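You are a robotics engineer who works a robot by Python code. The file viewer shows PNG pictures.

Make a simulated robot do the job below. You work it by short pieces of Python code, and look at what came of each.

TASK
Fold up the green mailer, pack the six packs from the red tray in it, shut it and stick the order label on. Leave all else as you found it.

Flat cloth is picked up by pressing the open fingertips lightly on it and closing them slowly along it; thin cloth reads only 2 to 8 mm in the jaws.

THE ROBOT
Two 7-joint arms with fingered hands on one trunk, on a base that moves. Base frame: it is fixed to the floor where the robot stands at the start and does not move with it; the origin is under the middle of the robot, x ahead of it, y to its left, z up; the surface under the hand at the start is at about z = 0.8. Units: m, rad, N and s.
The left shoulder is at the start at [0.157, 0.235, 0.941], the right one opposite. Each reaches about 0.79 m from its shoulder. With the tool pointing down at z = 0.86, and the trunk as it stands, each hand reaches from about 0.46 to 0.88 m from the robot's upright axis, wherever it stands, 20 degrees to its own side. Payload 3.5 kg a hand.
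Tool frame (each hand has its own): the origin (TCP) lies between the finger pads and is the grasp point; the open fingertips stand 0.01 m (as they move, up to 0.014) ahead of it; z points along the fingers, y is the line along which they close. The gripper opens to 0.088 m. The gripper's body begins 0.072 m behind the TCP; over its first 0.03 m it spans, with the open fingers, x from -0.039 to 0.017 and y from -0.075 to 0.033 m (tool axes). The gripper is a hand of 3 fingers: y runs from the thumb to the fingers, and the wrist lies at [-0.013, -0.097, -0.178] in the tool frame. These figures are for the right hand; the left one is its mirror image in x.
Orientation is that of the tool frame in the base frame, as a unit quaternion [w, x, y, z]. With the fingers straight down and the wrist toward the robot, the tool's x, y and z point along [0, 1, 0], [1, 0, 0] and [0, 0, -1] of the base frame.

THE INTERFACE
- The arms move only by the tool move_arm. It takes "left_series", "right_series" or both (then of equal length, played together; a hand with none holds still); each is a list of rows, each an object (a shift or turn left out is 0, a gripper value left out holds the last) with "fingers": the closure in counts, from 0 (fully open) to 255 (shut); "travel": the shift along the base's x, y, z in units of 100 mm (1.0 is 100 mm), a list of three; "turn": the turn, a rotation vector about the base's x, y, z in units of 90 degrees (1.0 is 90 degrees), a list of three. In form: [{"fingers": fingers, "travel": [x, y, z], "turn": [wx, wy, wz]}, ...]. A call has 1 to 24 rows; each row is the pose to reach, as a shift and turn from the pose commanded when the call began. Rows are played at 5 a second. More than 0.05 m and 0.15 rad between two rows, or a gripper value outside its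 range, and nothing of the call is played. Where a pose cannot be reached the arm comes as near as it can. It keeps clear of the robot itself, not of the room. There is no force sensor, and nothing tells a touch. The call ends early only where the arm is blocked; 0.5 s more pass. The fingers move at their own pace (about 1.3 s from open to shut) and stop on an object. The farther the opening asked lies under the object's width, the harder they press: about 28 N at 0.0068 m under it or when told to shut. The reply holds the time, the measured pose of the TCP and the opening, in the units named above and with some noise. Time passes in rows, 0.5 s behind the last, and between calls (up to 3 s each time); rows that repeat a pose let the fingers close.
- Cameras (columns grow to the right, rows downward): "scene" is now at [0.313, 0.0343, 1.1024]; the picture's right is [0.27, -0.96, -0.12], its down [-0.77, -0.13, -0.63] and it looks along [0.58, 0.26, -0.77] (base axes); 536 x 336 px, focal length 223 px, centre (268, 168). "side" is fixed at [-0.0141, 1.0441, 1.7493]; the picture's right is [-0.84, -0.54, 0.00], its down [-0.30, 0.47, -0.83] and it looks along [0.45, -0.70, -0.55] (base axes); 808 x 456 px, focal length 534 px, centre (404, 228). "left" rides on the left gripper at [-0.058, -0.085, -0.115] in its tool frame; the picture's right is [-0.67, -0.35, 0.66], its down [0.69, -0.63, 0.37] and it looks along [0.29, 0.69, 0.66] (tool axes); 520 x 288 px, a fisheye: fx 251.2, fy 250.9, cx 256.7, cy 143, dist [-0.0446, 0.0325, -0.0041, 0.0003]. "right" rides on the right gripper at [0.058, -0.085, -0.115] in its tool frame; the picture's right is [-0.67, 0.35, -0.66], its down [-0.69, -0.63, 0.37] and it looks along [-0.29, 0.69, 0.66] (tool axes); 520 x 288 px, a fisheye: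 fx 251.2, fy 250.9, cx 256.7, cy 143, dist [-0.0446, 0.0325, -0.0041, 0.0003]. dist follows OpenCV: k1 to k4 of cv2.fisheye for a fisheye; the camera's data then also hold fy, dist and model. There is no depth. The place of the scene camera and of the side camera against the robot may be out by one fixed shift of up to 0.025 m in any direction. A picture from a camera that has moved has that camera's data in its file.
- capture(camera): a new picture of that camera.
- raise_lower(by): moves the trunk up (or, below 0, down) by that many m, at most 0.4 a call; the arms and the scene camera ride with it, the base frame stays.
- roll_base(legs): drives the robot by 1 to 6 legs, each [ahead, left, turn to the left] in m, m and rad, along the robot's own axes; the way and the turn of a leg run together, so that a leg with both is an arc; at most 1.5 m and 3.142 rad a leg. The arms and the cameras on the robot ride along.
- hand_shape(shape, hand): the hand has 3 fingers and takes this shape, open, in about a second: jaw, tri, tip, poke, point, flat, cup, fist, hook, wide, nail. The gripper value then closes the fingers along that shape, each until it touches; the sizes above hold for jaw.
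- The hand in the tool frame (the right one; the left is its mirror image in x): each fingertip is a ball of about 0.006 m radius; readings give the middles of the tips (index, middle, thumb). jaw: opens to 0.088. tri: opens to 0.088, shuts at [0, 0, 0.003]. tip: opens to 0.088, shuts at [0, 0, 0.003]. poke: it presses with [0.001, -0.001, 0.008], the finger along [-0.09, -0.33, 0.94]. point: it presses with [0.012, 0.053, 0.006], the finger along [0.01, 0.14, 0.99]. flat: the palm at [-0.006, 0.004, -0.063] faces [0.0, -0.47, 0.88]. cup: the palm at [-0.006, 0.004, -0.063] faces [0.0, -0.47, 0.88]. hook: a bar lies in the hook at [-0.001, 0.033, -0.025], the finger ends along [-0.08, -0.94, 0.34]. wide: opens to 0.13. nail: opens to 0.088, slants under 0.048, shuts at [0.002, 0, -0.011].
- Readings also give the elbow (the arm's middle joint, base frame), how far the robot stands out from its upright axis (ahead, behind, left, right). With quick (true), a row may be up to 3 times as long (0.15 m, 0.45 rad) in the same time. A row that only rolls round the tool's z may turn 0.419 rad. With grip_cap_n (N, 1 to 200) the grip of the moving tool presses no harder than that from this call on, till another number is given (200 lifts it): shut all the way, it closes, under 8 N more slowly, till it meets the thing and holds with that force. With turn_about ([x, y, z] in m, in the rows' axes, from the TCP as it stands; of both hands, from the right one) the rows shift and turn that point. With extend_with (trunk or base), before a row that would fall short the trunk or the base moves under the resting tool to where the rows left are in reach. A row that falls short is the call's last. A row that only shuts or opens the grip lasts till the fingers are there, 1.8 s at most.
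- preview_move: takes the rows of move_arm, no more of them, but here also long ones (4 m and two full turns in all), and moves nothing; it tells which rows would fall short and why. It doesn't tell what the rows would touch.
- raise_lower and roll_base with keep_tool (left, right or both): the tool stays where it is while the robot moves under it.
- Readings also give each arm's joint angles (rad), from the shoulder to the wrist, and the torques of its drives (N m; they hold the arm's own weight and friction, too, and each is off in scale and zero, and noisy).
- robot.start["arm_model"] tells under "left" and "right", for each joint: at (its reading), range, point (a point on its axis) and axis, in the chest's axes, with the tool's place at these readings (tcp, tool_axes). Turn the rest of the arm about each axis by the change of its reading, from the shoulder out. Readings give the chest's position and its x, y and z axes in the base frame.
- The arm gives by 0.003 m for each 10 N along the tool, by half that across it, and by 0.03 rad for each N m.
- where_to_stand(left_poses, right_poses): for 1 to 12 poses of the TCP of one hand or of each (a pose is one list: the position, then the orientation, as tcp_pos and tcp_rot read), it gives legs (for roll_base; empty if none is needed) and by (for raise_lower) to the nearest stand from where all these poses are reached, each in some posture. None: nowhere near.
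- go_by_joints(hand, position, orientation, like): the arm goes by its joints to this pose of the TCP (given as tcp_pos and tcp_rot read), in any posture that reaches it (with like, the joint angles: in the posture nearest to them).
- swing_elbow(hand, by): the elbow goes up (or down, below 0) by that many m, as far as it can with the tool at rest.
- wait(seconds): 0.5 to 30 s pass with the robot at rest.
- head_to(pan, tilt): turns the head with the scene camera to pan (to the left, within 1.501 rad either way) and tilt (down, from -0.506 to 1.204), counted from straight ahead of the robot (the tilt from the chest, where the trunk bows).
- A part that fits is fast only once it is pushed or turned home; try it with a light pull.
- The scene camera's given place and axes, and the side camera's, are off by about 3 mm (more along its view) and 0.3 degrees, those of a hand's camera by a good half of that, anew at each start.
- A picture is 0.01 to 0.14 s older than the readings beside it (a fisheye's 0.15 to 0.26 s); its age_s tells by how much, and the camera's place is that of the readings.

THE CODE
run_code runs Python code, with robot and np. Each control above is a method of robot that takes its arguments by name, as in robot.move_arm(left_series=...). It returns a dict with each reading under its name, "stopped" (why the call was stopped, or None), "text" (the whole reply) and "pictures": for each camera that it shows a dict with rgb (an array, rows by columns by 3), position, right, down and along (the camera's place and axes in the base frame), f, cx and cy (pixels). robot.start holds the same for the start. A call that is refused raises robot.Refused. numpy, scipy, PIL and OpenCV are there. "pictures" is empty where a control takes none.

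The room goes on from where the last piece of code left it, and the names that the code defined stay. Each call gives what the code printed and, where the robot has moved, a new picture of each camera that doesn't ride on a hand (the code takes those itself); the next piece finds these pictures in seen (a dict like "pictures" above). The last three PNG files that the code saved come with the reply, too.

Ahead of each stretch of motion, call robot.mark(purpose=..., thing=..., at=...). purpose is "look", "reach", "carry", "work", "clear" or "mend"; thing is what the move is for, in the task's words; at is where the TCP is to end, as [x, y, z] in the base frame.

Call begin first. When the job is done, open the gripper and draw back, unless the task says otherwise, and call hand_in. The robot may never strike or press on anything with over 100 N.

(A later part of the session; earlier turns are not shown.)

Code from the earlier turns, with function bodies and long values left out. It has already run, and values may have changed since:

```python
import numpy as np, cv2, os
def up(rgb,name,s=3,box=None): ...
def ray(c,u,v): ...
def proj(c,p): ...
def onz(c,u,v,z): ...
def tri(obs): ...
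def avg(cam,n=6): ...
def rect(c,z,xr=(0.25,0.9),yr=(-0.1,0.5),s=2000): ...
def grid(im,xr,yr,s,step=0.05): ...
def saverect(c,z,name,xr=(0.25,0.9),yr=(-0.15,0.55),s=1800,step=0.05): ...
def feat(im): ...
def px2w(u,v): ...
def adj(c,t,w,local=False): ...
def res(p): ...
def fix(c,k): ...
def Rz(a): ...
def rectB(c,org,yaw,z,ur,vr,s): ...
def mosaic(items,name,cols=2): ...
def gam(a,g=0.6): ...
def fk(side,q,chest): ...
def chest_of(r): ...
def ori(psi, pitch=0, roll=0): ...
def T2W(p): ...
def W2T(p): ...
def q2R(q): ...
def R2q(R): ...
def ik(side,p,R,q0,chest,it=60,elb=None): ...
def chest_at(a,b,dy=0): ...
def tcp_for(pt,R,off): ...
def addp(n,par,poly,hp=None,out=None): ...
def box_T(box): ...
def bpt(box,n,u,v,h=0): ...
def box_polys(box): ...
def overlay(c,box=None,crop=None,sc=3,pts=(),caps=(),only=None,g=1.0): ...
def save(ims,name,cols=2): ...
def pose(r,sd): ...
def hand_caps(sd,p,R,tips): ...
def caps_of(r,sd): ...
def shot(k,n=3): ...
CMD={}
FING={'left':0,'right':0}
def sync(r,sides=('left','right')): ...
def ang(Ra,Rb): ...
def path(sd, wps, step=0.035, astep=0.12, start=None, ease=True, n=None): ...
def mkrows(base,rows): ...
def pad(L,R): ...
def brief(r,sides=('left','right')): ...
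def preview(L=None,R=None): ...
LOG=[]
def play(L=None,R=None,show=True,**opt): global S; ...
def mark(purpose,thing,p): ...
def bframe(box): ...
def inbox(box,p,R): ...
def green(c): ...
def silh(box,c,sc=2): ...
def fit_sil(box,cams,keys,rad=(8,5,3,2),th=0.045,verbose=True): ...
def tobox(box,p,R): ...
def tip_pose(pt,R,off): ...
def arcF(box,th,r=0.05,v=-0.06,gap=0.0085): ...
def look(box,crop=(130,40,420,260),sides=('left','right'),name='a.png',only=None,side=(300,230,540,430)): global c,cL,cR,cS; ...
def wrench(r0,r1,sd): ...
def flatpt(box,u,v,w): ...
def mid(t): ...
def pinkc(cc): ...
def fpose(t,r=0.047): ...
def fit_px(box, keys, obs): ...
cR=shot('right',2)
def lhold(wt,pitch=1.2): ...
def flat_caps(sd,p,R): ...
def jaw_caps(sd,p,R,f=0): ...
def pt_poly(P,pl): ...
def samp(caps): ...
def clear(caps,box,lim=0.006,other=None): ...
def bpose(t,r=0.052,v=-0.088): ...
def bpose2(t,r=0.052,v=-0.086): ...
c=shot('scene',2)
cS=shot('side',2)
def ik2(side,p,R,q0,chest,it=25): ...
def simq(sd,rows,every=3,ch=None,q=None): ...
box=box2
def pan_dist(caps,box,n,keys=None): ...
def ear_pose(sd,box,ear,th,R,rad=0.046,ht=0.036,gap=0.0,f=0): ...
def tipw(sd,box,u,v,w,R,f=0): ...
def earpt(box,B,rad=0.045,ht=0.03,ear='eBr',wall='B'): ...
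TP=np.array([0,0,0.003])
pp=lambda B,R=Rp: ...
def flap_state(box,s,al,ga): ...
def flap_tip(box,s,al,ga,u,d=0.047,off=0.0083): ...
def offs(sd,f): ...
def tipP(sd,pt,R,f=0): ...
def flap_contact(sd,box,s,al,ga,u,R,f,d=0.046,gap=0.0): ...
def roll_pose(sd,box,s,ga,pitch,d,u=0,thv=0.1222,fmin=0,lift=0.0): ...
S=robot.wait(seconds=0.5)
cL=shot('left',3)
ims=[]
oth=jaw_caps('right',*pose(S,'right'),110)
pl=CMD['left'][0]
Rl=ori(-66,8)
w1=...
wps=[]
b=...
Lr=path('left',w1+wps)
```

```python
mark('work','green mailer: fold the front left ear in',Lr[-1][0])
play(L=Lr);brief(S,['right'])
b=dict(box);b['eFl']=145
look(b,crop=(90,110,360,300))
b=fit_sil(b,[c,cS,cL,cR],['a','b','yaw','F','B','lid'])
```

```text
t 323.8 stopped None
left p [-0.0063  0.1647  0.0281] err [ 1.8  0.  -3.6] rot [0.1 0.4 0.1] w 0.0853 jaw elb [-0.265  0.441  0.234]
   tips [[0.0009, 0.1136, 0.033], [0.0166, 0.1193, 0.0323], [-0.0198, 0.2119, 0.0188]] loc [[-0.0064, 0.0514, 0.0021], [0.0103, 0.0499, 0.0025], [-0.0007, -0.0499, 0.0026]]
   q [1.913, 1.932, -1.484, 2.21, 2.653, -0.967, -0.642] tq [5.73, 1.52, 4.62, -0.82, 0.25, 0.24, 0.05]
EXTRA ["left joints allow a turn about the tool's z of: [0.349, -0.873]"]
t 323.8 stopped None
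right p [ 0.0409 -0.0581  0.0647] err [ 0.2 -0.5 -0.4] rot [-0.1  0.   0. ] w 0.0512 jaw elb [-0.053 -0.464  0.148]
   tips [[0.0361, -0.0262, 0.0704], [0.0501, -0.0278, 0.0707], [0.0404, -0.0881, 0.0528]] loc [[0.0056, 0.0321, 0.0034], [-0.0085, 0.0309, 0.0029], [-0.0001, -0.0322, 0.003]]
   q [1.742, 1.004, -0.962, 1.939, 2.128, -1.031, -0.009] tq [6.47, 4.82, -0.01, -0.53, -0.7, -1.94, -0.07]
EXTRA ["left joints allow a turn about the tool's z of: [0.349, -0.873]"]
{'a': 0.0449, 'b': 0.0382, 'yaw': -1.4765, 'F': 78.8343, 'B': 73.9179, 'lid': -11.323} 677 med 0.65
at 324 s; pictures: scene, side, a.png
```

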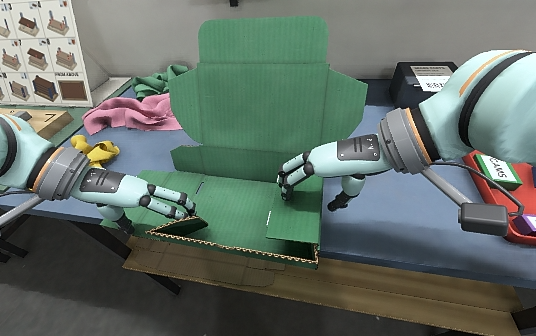

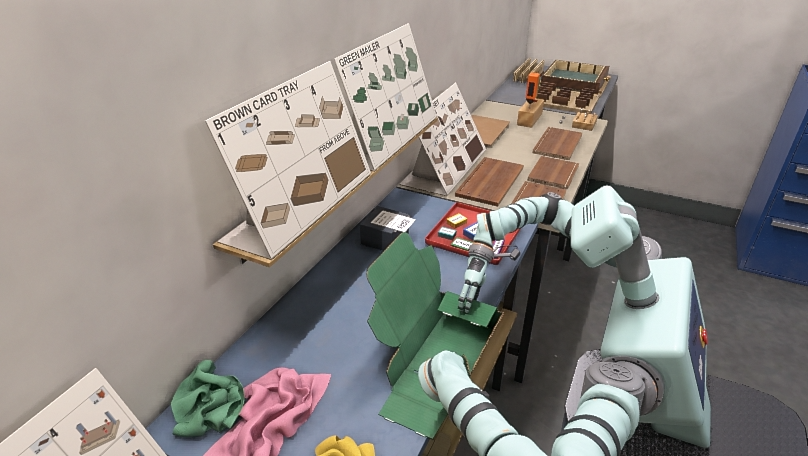

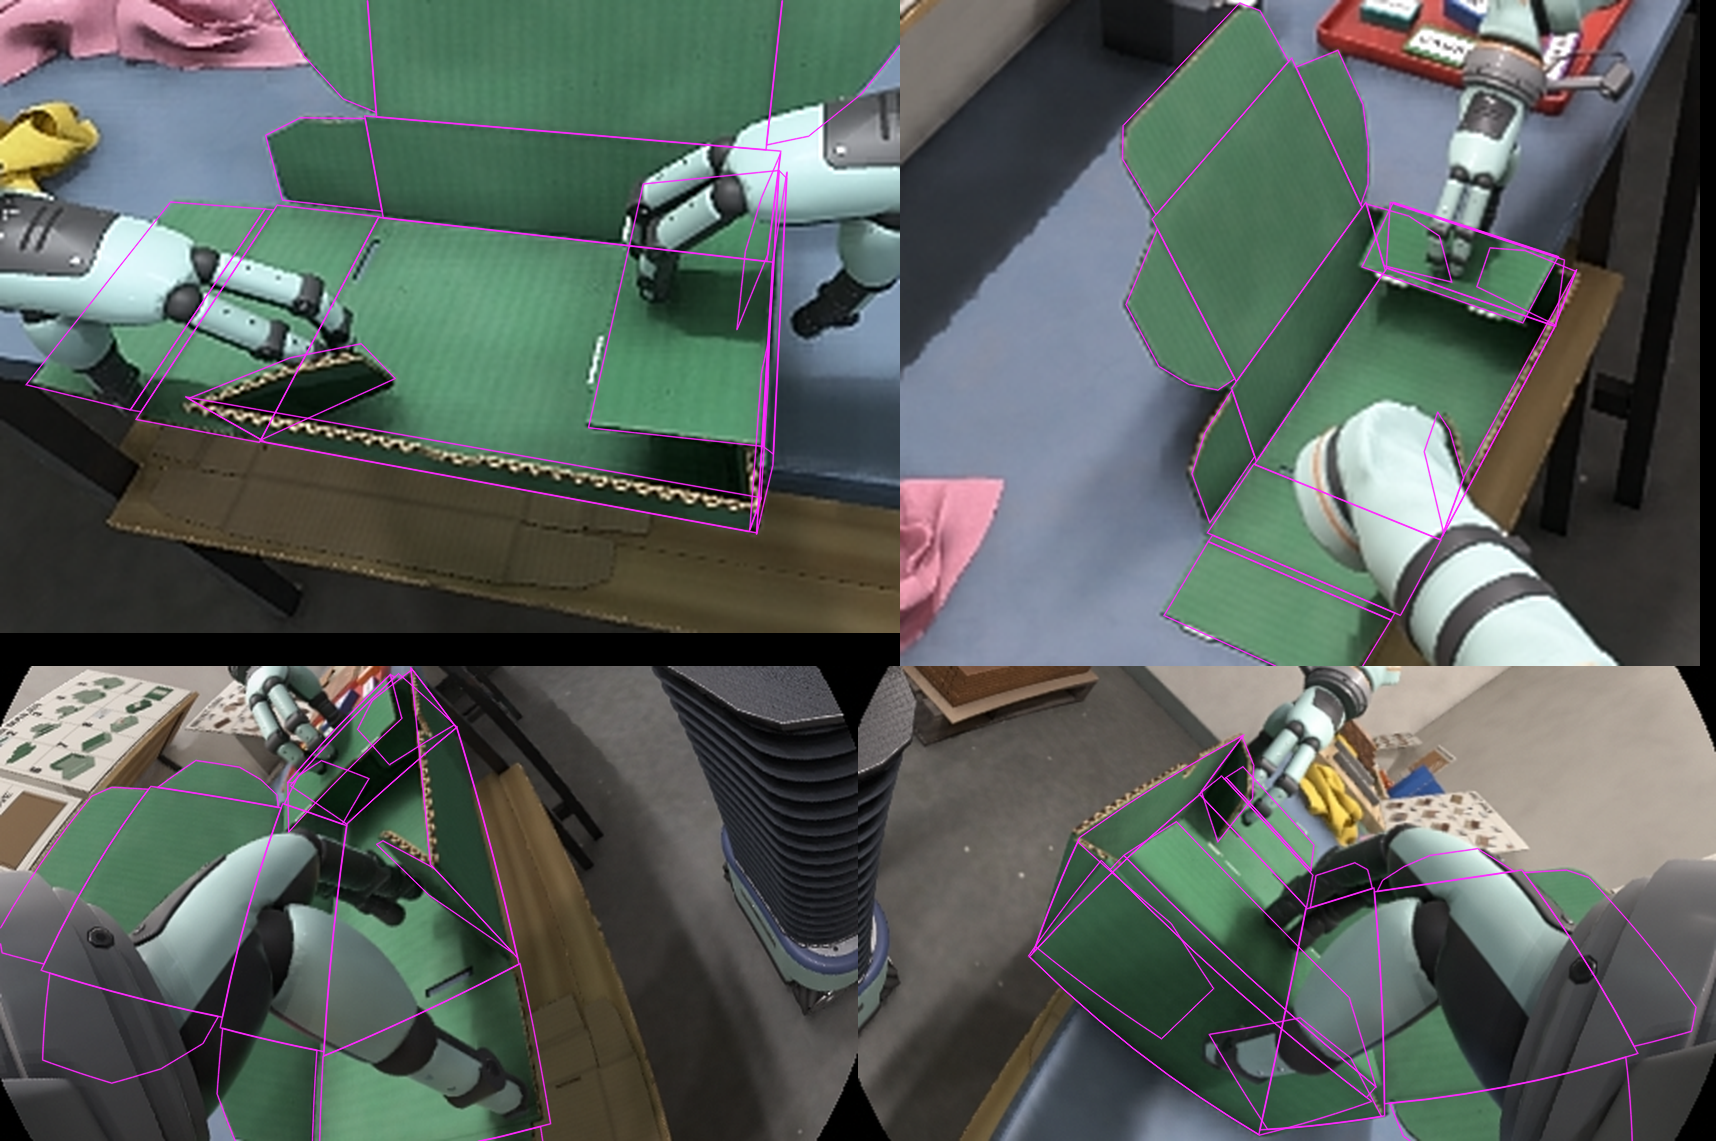

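```python
CMD['left']=(CMD['left'][0]+np.array([0.001,0,-0.003]),CMD['left'][1])
box.update(a=0.0442,b=0.0383,yaw=-1.48,F=79,B=73.2,lid=-11,eFl=78)
Rl=ori(-74,8)
w1=[(tipw('left',box,*x,0.038,Rl),Rl,0,0.028) for x in [(-0.012,0.072),(0.02,0.1),(0.04,0.16),(0.06,0.195),(0.09,0.204),(0.113,0.185)]]
wps=[]
for th in [0,20,45,70,95,120,138]:
    R=ori(-74-th*0.1,8)
    p,b=ear_pose('left',box,'eBl',th,R,gap=0.008 if th==0 else 0)
    wps.append((p,R,0,0.015));print(th,np.round(p,3),np.round(tobox(box,p+R@offs('left',0),R)[0],3),clear(jaw_caps('left',p,R),b,0.008,oth))
Lr=path('left',w1+wps)
for p,R,f in Lr[:13]: print(np.round(tobox(box,p+R@offs('left',0),R)[0],3),np.round(p+R@[0,-.05,0],3),clear(jaw_caps('left',p,R),box,0.008))
simq('left',Lr,4);preview(L=Lr);
```

```text
0 [0.145 0.238 0.032] [0.112 0.156 0.035] i2-eBl:8
20 [0.121 0.245 0.032] [0.086 0.161 0.035] i2-eBl:-0
45 [0.098 0.241 0.032] [0.062 0.156 0.035] i1-eBl:6 i2-eBl:-0
70 [0.081 0.223 0.032] [0.043 0.138 0.035] i1-eBl:4 i2-eBl:-0 m1-eBl:7 m2-eBl:6
95 [0.075 0.202 0.032] [0.035 0.115 0.035] i1-eBl:6 i2-eBl:-0 m1-eBl:3 m2-eBl:1
120 [0.077 0.185 0.032] [0.035 0.098 0.035] i2-eBl:5 m1-eBl:6 m2-eBl:-0
138 [0.082 0.173 0.032] [0.039 0.086 0.035] m2-eBl:-0
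[-0.028  0.074  0.034] [-0.01   0.208  0.024] 
[-0.005  0.074  0.037] [0.012 0.207 0.027] 
[0.017 0.095 0.037] [0.034 0.227 0.027] 
[0.028 0.119 0.037] [0.046 0.252 0.027] 
[0.036 0.148 0.037] [0.054 0.28  0.027] 
[0.046 0.175 0.037] [0.066 0.307 0.027] 
[0.062 0.196 0.037] [0.082 0.328 0.027] 
[0.09  0.204 0.037] [0.11  0.335 0.027] 
[0.113 0.186 0.037] [0.133 0.316 0.027] 
[0.113 0.167 0.036] [0.132 0.297 0.026] 
[0.112 0.156 0.035] [0.131 0.286 0.025] i2-eBl:8
[0.098 0.16  0.035] [0.12  0.291 0.025] i2-eBl:-5
[0.08  0.161 0.035] [0.104 0.293 0.025] i2-eBl:-0 m2-eBl:-6
0 [0.003 0.16  0.031] 0.0 [ 1.91  1.89 -1.48  2.17  2.64 -0.95 -0.63] [[-0.252, 0.439, 0.233], [-0.016, 0.28, 0.194]]
4 [0.068 0.232 0.034] 0.0013 [ 1.83  1.8  -1.45  1.79  2.84 -1.2  -0.82] [[-0.227, 0.435, 0.225], [0.047, 0.352, 0.196]]
8 [0.146 0.268 0.034] 0.0 [ 1.45  1.49 -0.86  1.32  2.77 -1.58 -0.68] [[-0.159, 0.415, 0.163], [0.125, 0.388, 0.196]]
12 [0.115 0.245 0.032] 0.0 [ 1.39  1.57 -0.84  1.51  2.78 -1.48 -0.68] [[-0.18, 0.426, 0.171], [0.1, 0.365, 0.194]]
16 [0.075 0.206 0.032] 0.0 [ 1.35  1.63 -0.82  1.72  2.78 -1.42 -0.69] [[-0.194, 0.432, 0.179], [0.073, 0.327, 0.194]]
19 [0.082 0.173 0.032] 0.0001 [ 1.43  1.52 -0.84  1.7   2.75 -1.46 -0.64] [[-0.167, 0.42, 0.167], [0.09, 0.294, 0.194]]
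PREVIEW 20 every row is in reach
left fingertips at the last pose, as now bent (base frame): [[0.421, 0.299, 0.836], [0.437, 0.302, 0.835], [0.412, 0.399, 0.822]]
at 324 s; pictures: scene, side
```

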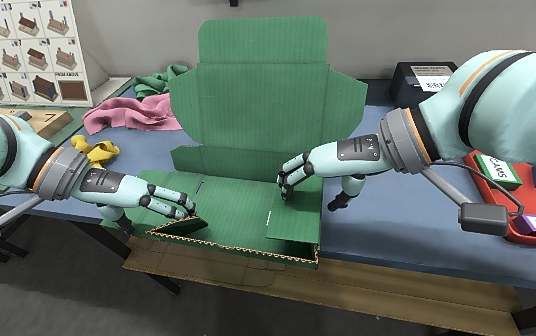

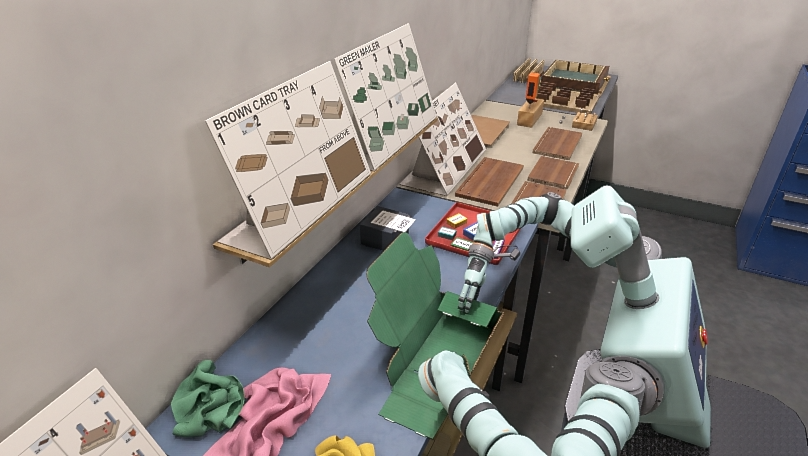

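```python
mark('work','green mailer: fold the back left ear in',Lr[-1][0])
play(L=Lr);brief(S,['right'])
b=dict(box);b['eBl']=138
look(b,crop=(90,110,360,300))
b=fit_sil(b,[c,cS,cL,cR],['a','b','yaw','F','B','lid','eFl'])
```

```text
t 328.4 stopped None
left p [0.0819 0.1715 0.0323] err [ 0.2 -1.5  0.6] rot [0.1 0.4 0.3] w 0.0874 jaw elb [-0.171  0.422  0.172]
   tips [[0.0791, 0.1235, 0.0367], [0.0934, 0.1224, 0.0354], [0.0794, 0.2214, 0.0241]] loc [[-0.0048, 0.048, 0.0023], [0.0094, 0.0495, 0.0037], [-0.0003, -0.0506, 0.0012]]
   q [1.45, 1.541, -0.846, 1.724, 2.756, -1.457, -0.623] tq [9.62, 6.88, 5.84, -0.26, 0.37, 0.51, 0.03]
EXTRA ["left joints allow a turn about the tool's z of: [0.349, -2.618]"]
t 328.4 stopped None
right p [ 0.0412 -0.0577  0.0649] err [ 0.6 -0.2 -0.2] rot [-0.2  0.1 -0.1] w 0.0513 jaw elb [-0.051 -0.462  0.147]
   tips [[0.0365, -0.0258, 0.0705], [0.0505, -0.0275, 0.0708], [0.0406, -0.0878, 0.053]] loc [[0.0056, 0.0321, 0.0034], [-0.0085, 0.0309, 0.0029], [-0.0001, -0.0322, 0.003]]
   q [1.751, 1.007, -0.96, 1.943, 2.131, -1.035, 0.0] tq [6.83, 4.27, 0.13, -0.8, -0.58, -1.81, -0.01]
EXTRA ["left joints allow a turn about the tool's z of: [0.349, -2.618]"]
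{'a': 0.0439, 'b': 0.0373, 'yaw': -1.3403, 'F': 79.5988, 'B': 73.2416, 'lid': -10.337, 'eFl': 76.2402} 589 med 0.44
at 328 s; pictures: scene, side, a.png
```

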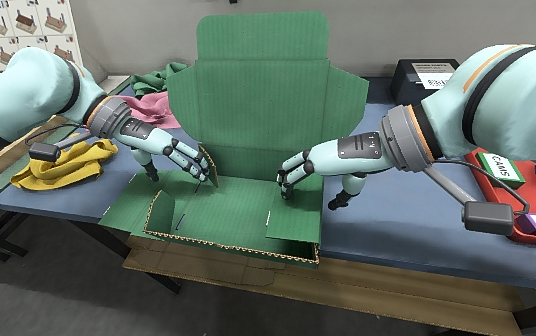

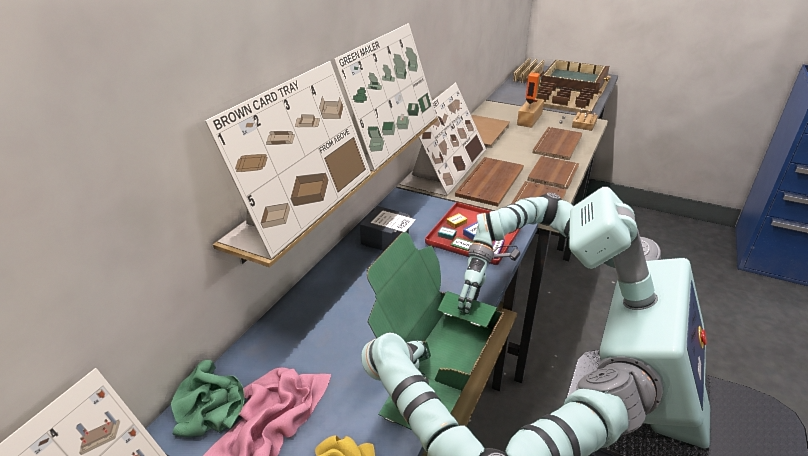

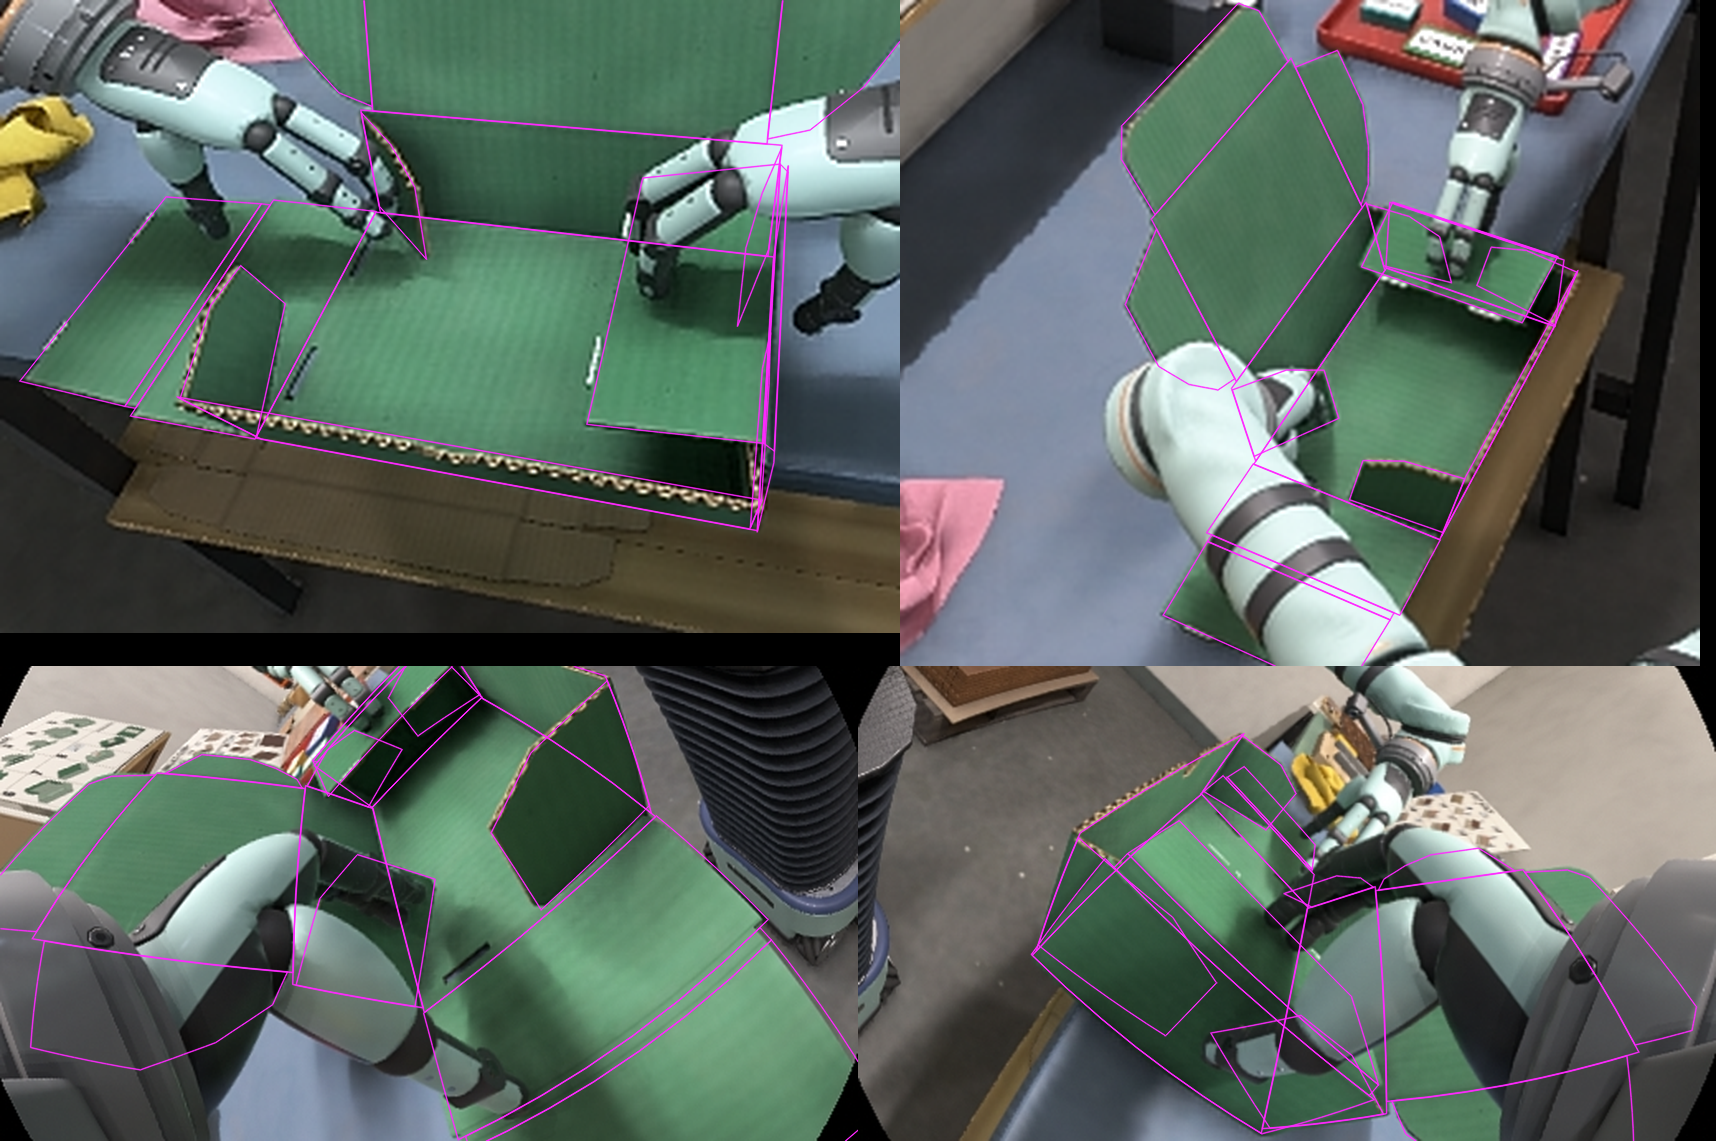

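```python
box.update(a=0.044,b=0.0379,yaw=-1.42,F=79.5,B=73.2,lid=-10.5,eFl=76,eBl=88)
Rq=ori(-90,3)
pq=lambda B,R=Rq:tip_pose(earpt(box,B,ear='eBl'),R,TP)[0]
q0=pq(73.2)
R1=ori(-89,6)
w1=[(tipw('left',box,0.024,0.074,0.037,R1),R1,0,0.018),(tipw('left',box,0.007,0.063,0.042,Rq),Rq,0,0.018),(q0,Rq,130,0.02)]
La=path('left',w1)+[(q0,Rq,255)]
for p,R,f in La: print(np.round(tobox(box,p,R)[0],3),round(f),clear(jaw_caps('left',p,R,f),dict(box,eBl=80),0.008,oth))
Lb=[(pq(B),Rq,255) for B in (78,85,91,95,97)]
r=preview(L=La+Lb);assert 'every row' in r['text']
mark('mend','green mailer: set the back wall upright by its left ear',Lb[-1][0])
play(L=La,grip_cap_n=25)
FING['right']=106;pr,Rr_=CMD['right']
play(R=[(pr+[0,0,0.007],Rr_,106),(pr+[0,0,0.014],Rr_,106)])
print(wrench(LOG[-2],S,'right'))
play(L=Lb);brief(S,['right'])
b=dict(box,B=91,Tr=40,Ir=55)
look(b,crop=(130,110,380,300))
b=fit_sil(b,[c,cS,cL,cR],['a','b','yaw','F','B','lid'])
```

```text
[0.029 0.131 0.031] 0 
[0.017 0.122 0.034] 0 
[0.004 0.113 0.041] 0 
[0.005 0.112 0.043] 40 
[0.012 0.112 0.044] 80 
[0.026 0.113 0.045] 115 
[0.035 0.113 0.045] 130 
[0.035 0.113 0.045] 255 i2-eBl:6 m2-eBl:3 th2-eBl:-8
PREVIEW 13 every row is in reach
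left fingertips at the last pose, as now bent (base frame): [[0.409, 0.276, 0.829], [0.423, 0.278, 0.827], [0.403, 0.375, 0.825]]
t 332.7 stopped None
left p [0.0822 0.1476 0.0461] err [ 0.3 -2.1  0. ] rot [-0.2  0.1  0.2] w 0.0 jaw elb [-0.147  0.407  0.174]
   tips [[0.0769, 0.1465, 0.0421], [0.0937, 0.1443, 0.0435], [0.0819, 0.1541, 0.0438]] loc [[-0.0053, 0.0009, 0.0041], [0.0115, 0.0032, 0.0028], [-0.0003, -0.0066, 0.0019]]
   q [1.557, 1.47, -0.866, 1.744, 2.683, -1.538, -0.473] tq [11.06, 6.23, 6.27, -0.91, 0.3, 0.3, 0.05]
EXTRA ["left joints allow a turn about the tool's z of: [0.349, -3.142]"]
t 333.6 stopped None
right p [ 0.0423 -0.0574  0.074 ] err [ 1.6  0.1 -5.1] rot [-1.   0.3 -0.1] w 0.0492 jaw elb [-0.049 -0.463  0.158]
   tips [[0.0375, -0.0254, 0.0792], [0.0522, -0.0305, 0.0779], [0.0416, -0.0877, 0.0626]] loc [[0.0056, 0.0321, 0.0034], [-0.0092, 0.0273, 0.0035], [-0.0001, -0.0322, 0.003]]
   q [1.785, 1.011, -0.96, 1.936, 2.157, -1.065, 0.026] tq [12.1, 4.19, 5.03, -0.14, 0.24, 0.22, 0.05]
EXTRA ["right joints allow a turn about the tool's z of: [2.793, -1.047]"]
[  2.1  -0.9 -12.3]
t 335.1 stopped None
left p [0.0689 0.1465 0.0316] err [ 0.9 -3.6  2.9] rot [-0.2 -0.3  0.2] w 0.0 jaw elb [-0.159  0.416  0.169]
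   tips [[0.0636, 0.1453, 0.0275], [0.0797, 0.1437, 0.0294], [0.0683, 0.1545, 0.0288]] loc [[-0.0053, 0.0009, 0.0041], [0.0108, 0.0027, 0.0024], [-0.0006, -0.0082, 0.0023]]
   q [1.497, 1.511, -0.848, 1.819, 2.655, -1.468, -0.504] tq [6.9, 5.68, 3.36, 0.52, 0.11, -0.26, 0.22]
EXTRA ["left joints allow a turn about the tool's z of: [0.349, -2.443]"]
t 335.1 stopped None
right p [ 0.0413 -0.0585  0.0754] err [ 0.7 -1.  -3.7] rot [-0.9  0.3 -0.1] w 0.0512 jaw elb [-0.049 -0.463  0.158]
   tips [[0.0366, -0.0266, 0.0807], [0.0518, -0.0279, 0.0814], [0.0407, -0.0888, 0.0639]] loc [[0.0056, 0.0321, 0.0034], [-0.0097, 0.0314, 0.0026], [-0.0001, -0.0322, 0.003]]
   q [1.784, 1.011, -0.958, 1.934, 2.157, -1.065, 0.026] tq [11.74, 3.59, 5.26, -0.45, 0.13, 0.23, 0.09]
EXTRA ["left joints allow a turn about the tool's z of: [0.349, -2.443]"]
{'a': 0.044, 'b': 0.0371, 'yaw': -1.0399, 'F': 80.3541, 'B': 91.0473, 'lid': -10.9567} 524 med 0.57
at 335 s; pictures: scene, side, a.png
```

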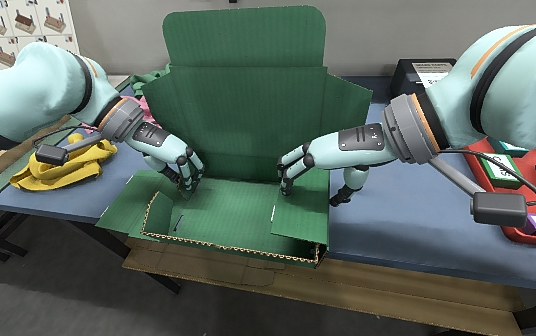

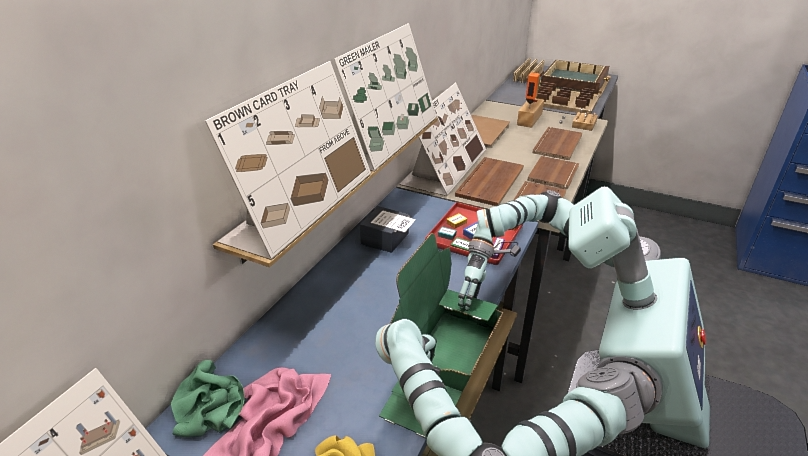

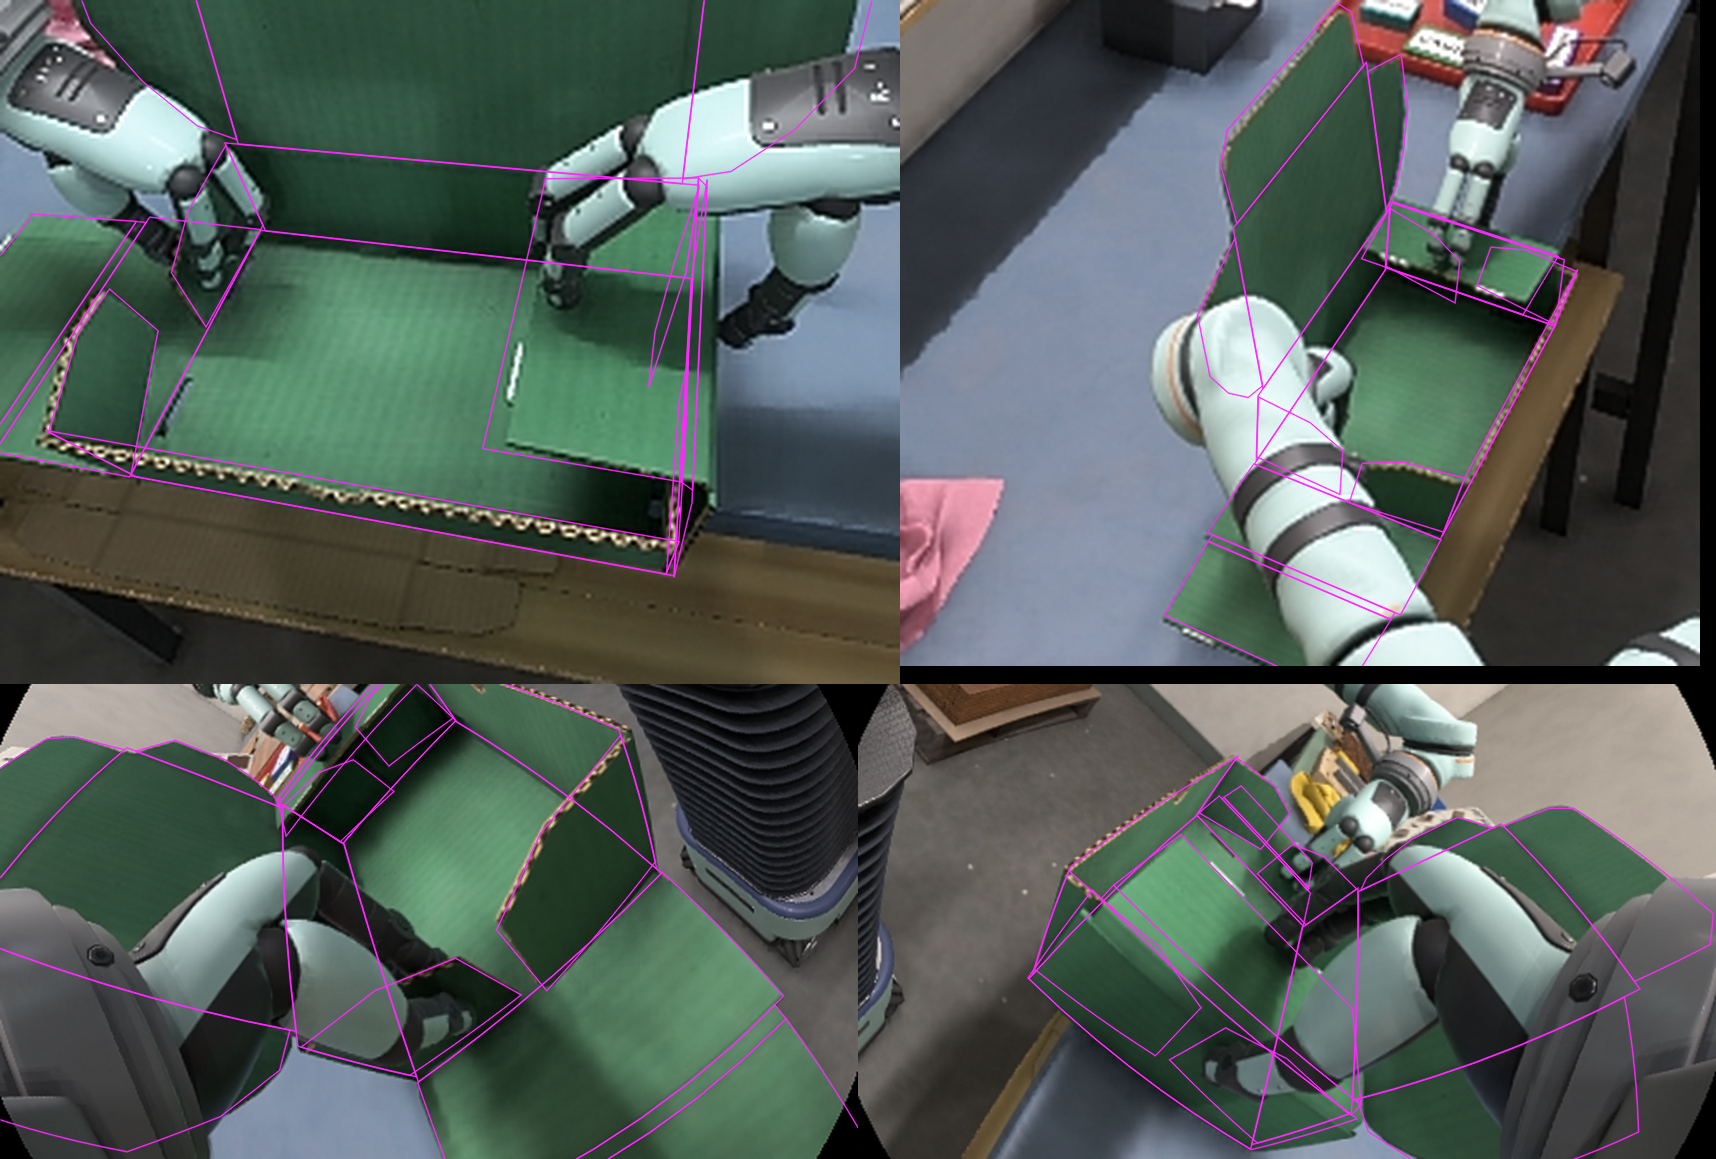

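```python
pm,Rm=pose(S,'right');CMD['right']=(pm+np.array([0,0,-0.001]),Rm)
box.update(a=0.044,b=0.0374,yaw=-1.15,F=80.3,B=91,lid=-11,eBr=92)
def roll_rows(sd,s,lst,fmin):
    rows=[]
    for ga,pt in lst:
        t,R,f,bb=roll_pose(sd,box,s,ga,pt,0.046 if ga<150 else 0.045);f=max(f,fmin);rows.append((tipP(sd,t,R,f),R,f))
    return rows
rows=roll_rows('right','r',[(102,18),(114,17),(125,15),(135,12.5)],106)
print([round(r[2]) for r in rows])
mark('work','green mailer: roll the right inner wall in',rows[-1][0])
S0=S;play(R=rows);F=wrench(S0,S,'right');print(F)
if np.linalg.norm(pose(S,'right')[0]-CMD['right'][0])<0.006:
    rows=roll_rows('right','r',[(145,9),(153,7),(160,6),(167,5)],106)
    play(R=rows);print(wrench(S0,S,'right'))
    b=flap_state(box,'r',90,167)
else: b=flap_state(box,'r',90,125)
look(b,crop=(230,130,390,290),side=(410,260,530,370))
b=fit_sil(b,[c,cS,cL,cR],['a','b','yaw','F','B','lid'])
```

```text
[106, 109, 119, 132]
t 336.5 stopped None
right p [ 0.0401 -0.0582  0.0419] err [0.  0.3 1.2] rot [ 0.3 -0.  -0. ] w 0.0422 jaw elb [-0.048 -0.46   0.142]
   tips [[0.0352, -0.0301, 0.0455], [0.0514, -0.0302, 0.0449], [0.0397, -0.0829, 0.033]] loc [[0.0055, 0.0281, 0.0027], [-0.0107, 0.0282, 0.0033], [-0.0001, -0.0261, 0.0032]]
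   q [1.751, 0.986, -1.0, 1.939, 2.103, -1.065, 0.023] tq [9.76, 3.83, 2.87, -0.13, -0.1, -0.86, 0.0]
EXTRA ["right joints allow a turn about the tool's z of: [2.793, -1.222]"]
[0.9 2.1 5.1]
t 337.6 stopped None
right p [ 0.0399 -0.064   0.0398] err [ 0.   4.1 11.6] rot [ 2.  -0.5 -0.1] w 0.0437 jaw elb [-0.044 -0.453  0.158]
   tips [[0.0358, -0.0312, 0.0402], [0.0507, -0.0286, 0.0423], [0.0392, -0.0839, 0.0353]] loc [[0.0048, 0.0325, 0.0035], [-0.01, 0.0357, 0.0019], [0.0003, -0.0203, 0.002]]
   q [1.813, 0.979, -1.049, 1.918, 2.124, -1.152, 0.077] tq [0.76, 5.97, -7.16, 0.39, -1.0, -5.04, -0.2]
EXTRA ["right joints allow a turn about the tool's z of: [2.618, -1.047]"]
[ 2.3 13.6 26.4]
{'a': 0.0433, 'b': 0.0403, 'yaw': -0.4679, 'F': 81.4678, 'B': 89.6734, 'lid': -8.7743} 556 med 0.5
at 342 s; pictures: scene, side, a.png
```

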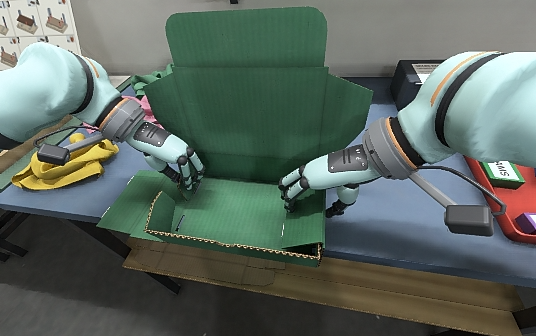

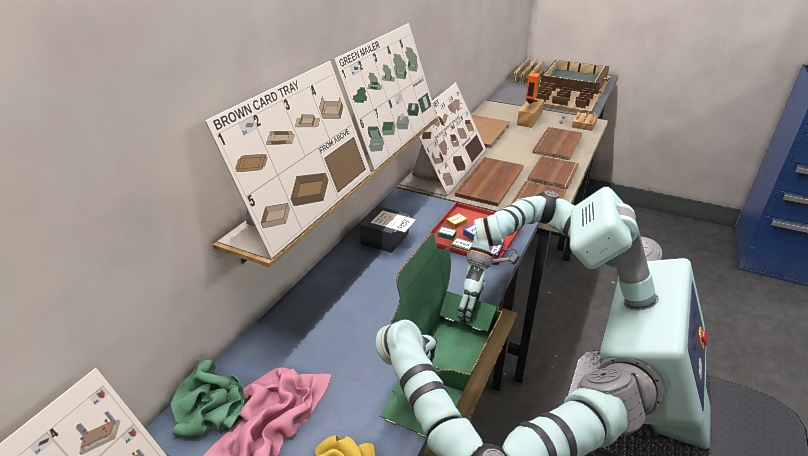

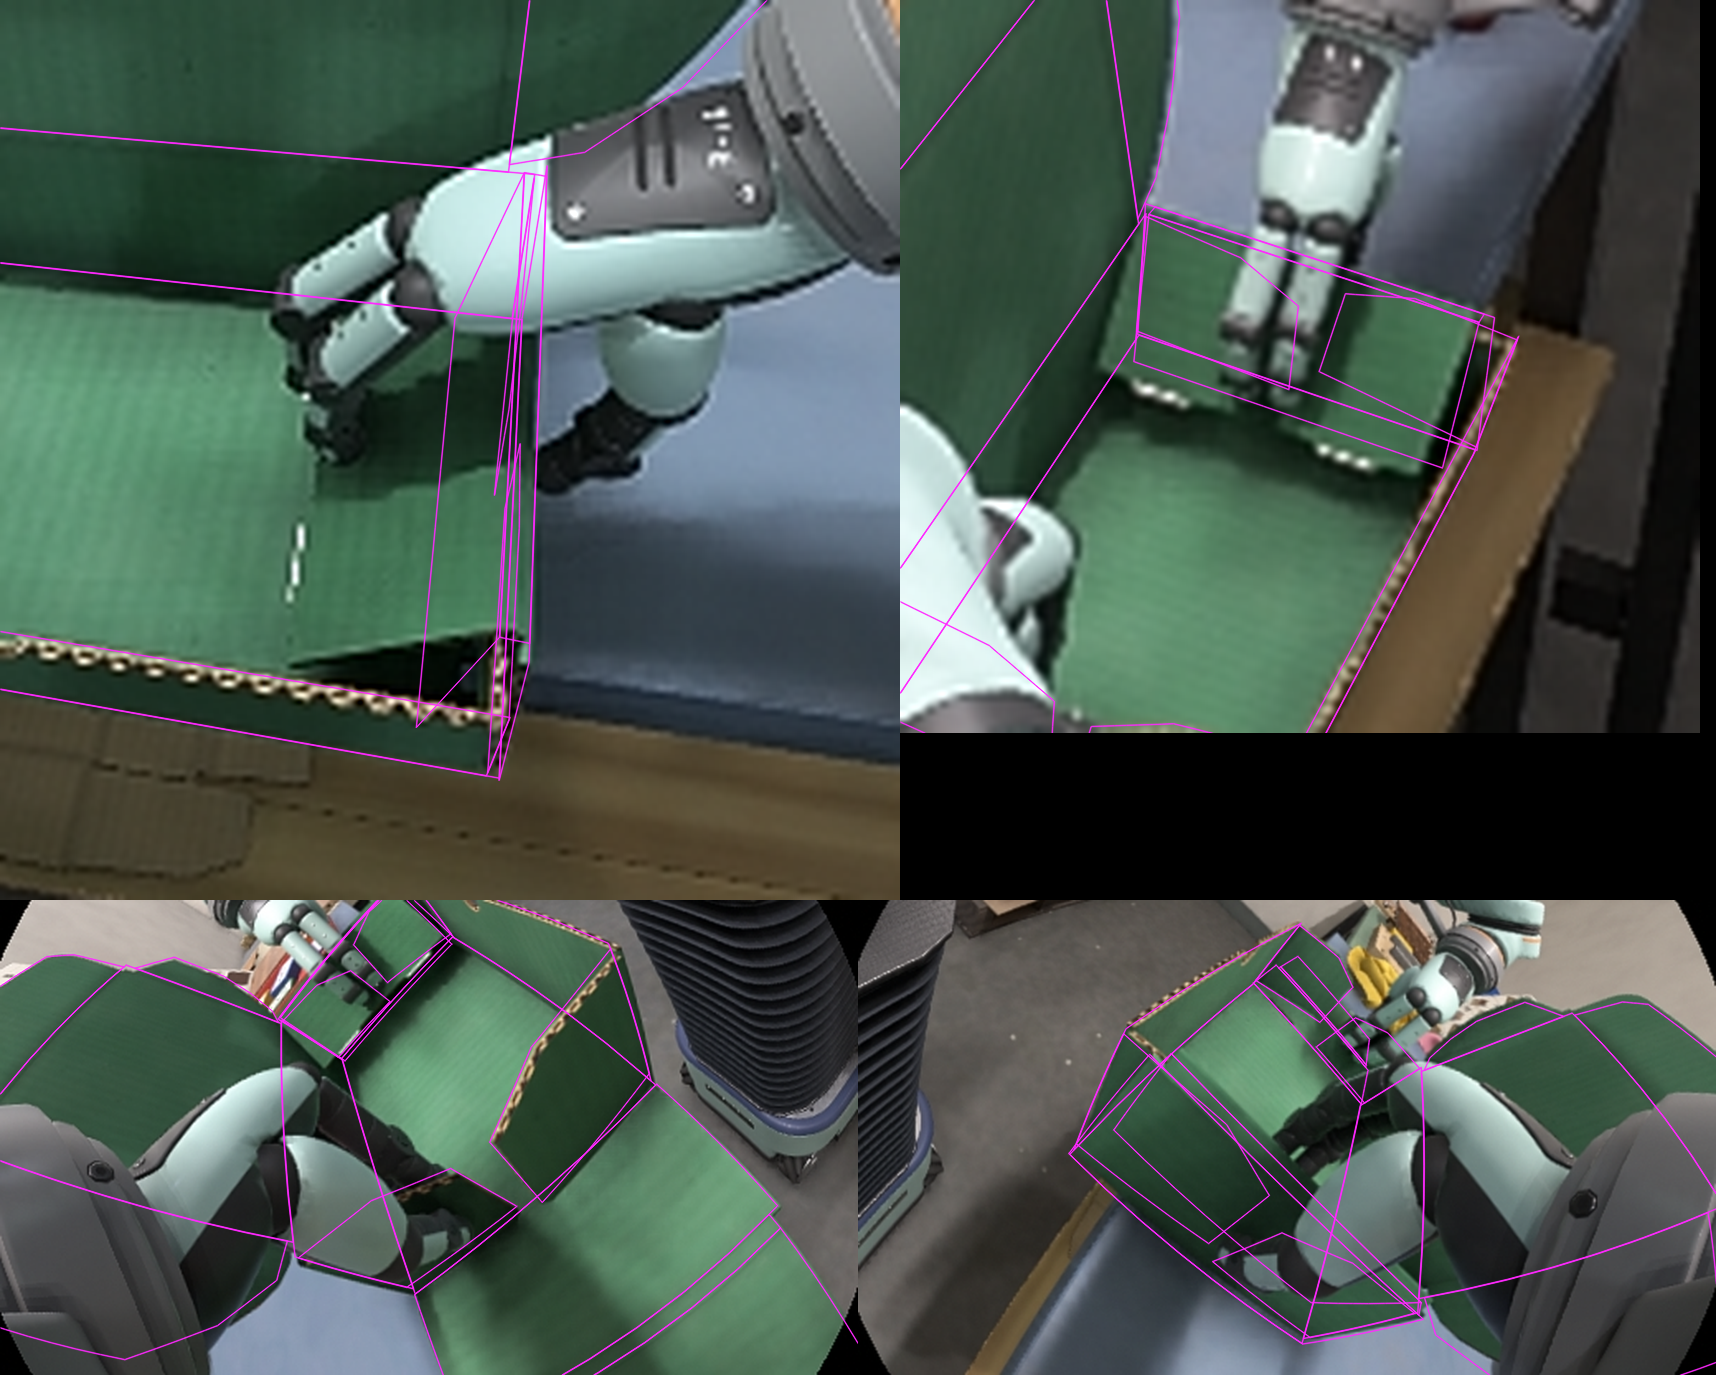

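```python
cR=shot('right',4);cL=shot('left',4);c=shot('scene',4)
b=dict(b,Sr=90,Tr=45,Ir=90)
save([overlay(cR,None,(140,50,260,150),7,g=0.6),overlay(c,None,(275,215,345,275),11,g=0.55),overlay(cR,b,(140,50,260,150),7,g=0.6,only=['F','eFr','Sr','Tr','Ir']),overlay(cL,None,(150,0,290,110),6,g=0.5)],'a.png')
save([overlay(cR,None,(280,180,380,280),7,g=0.5),overlay(c,b,(275,215,345,275),11,g=0.55,only=['F','eFr','Sr','Tr','Ir'])],'b.png')
```

```text
at 348 s; pictures: a.png, b.png
```

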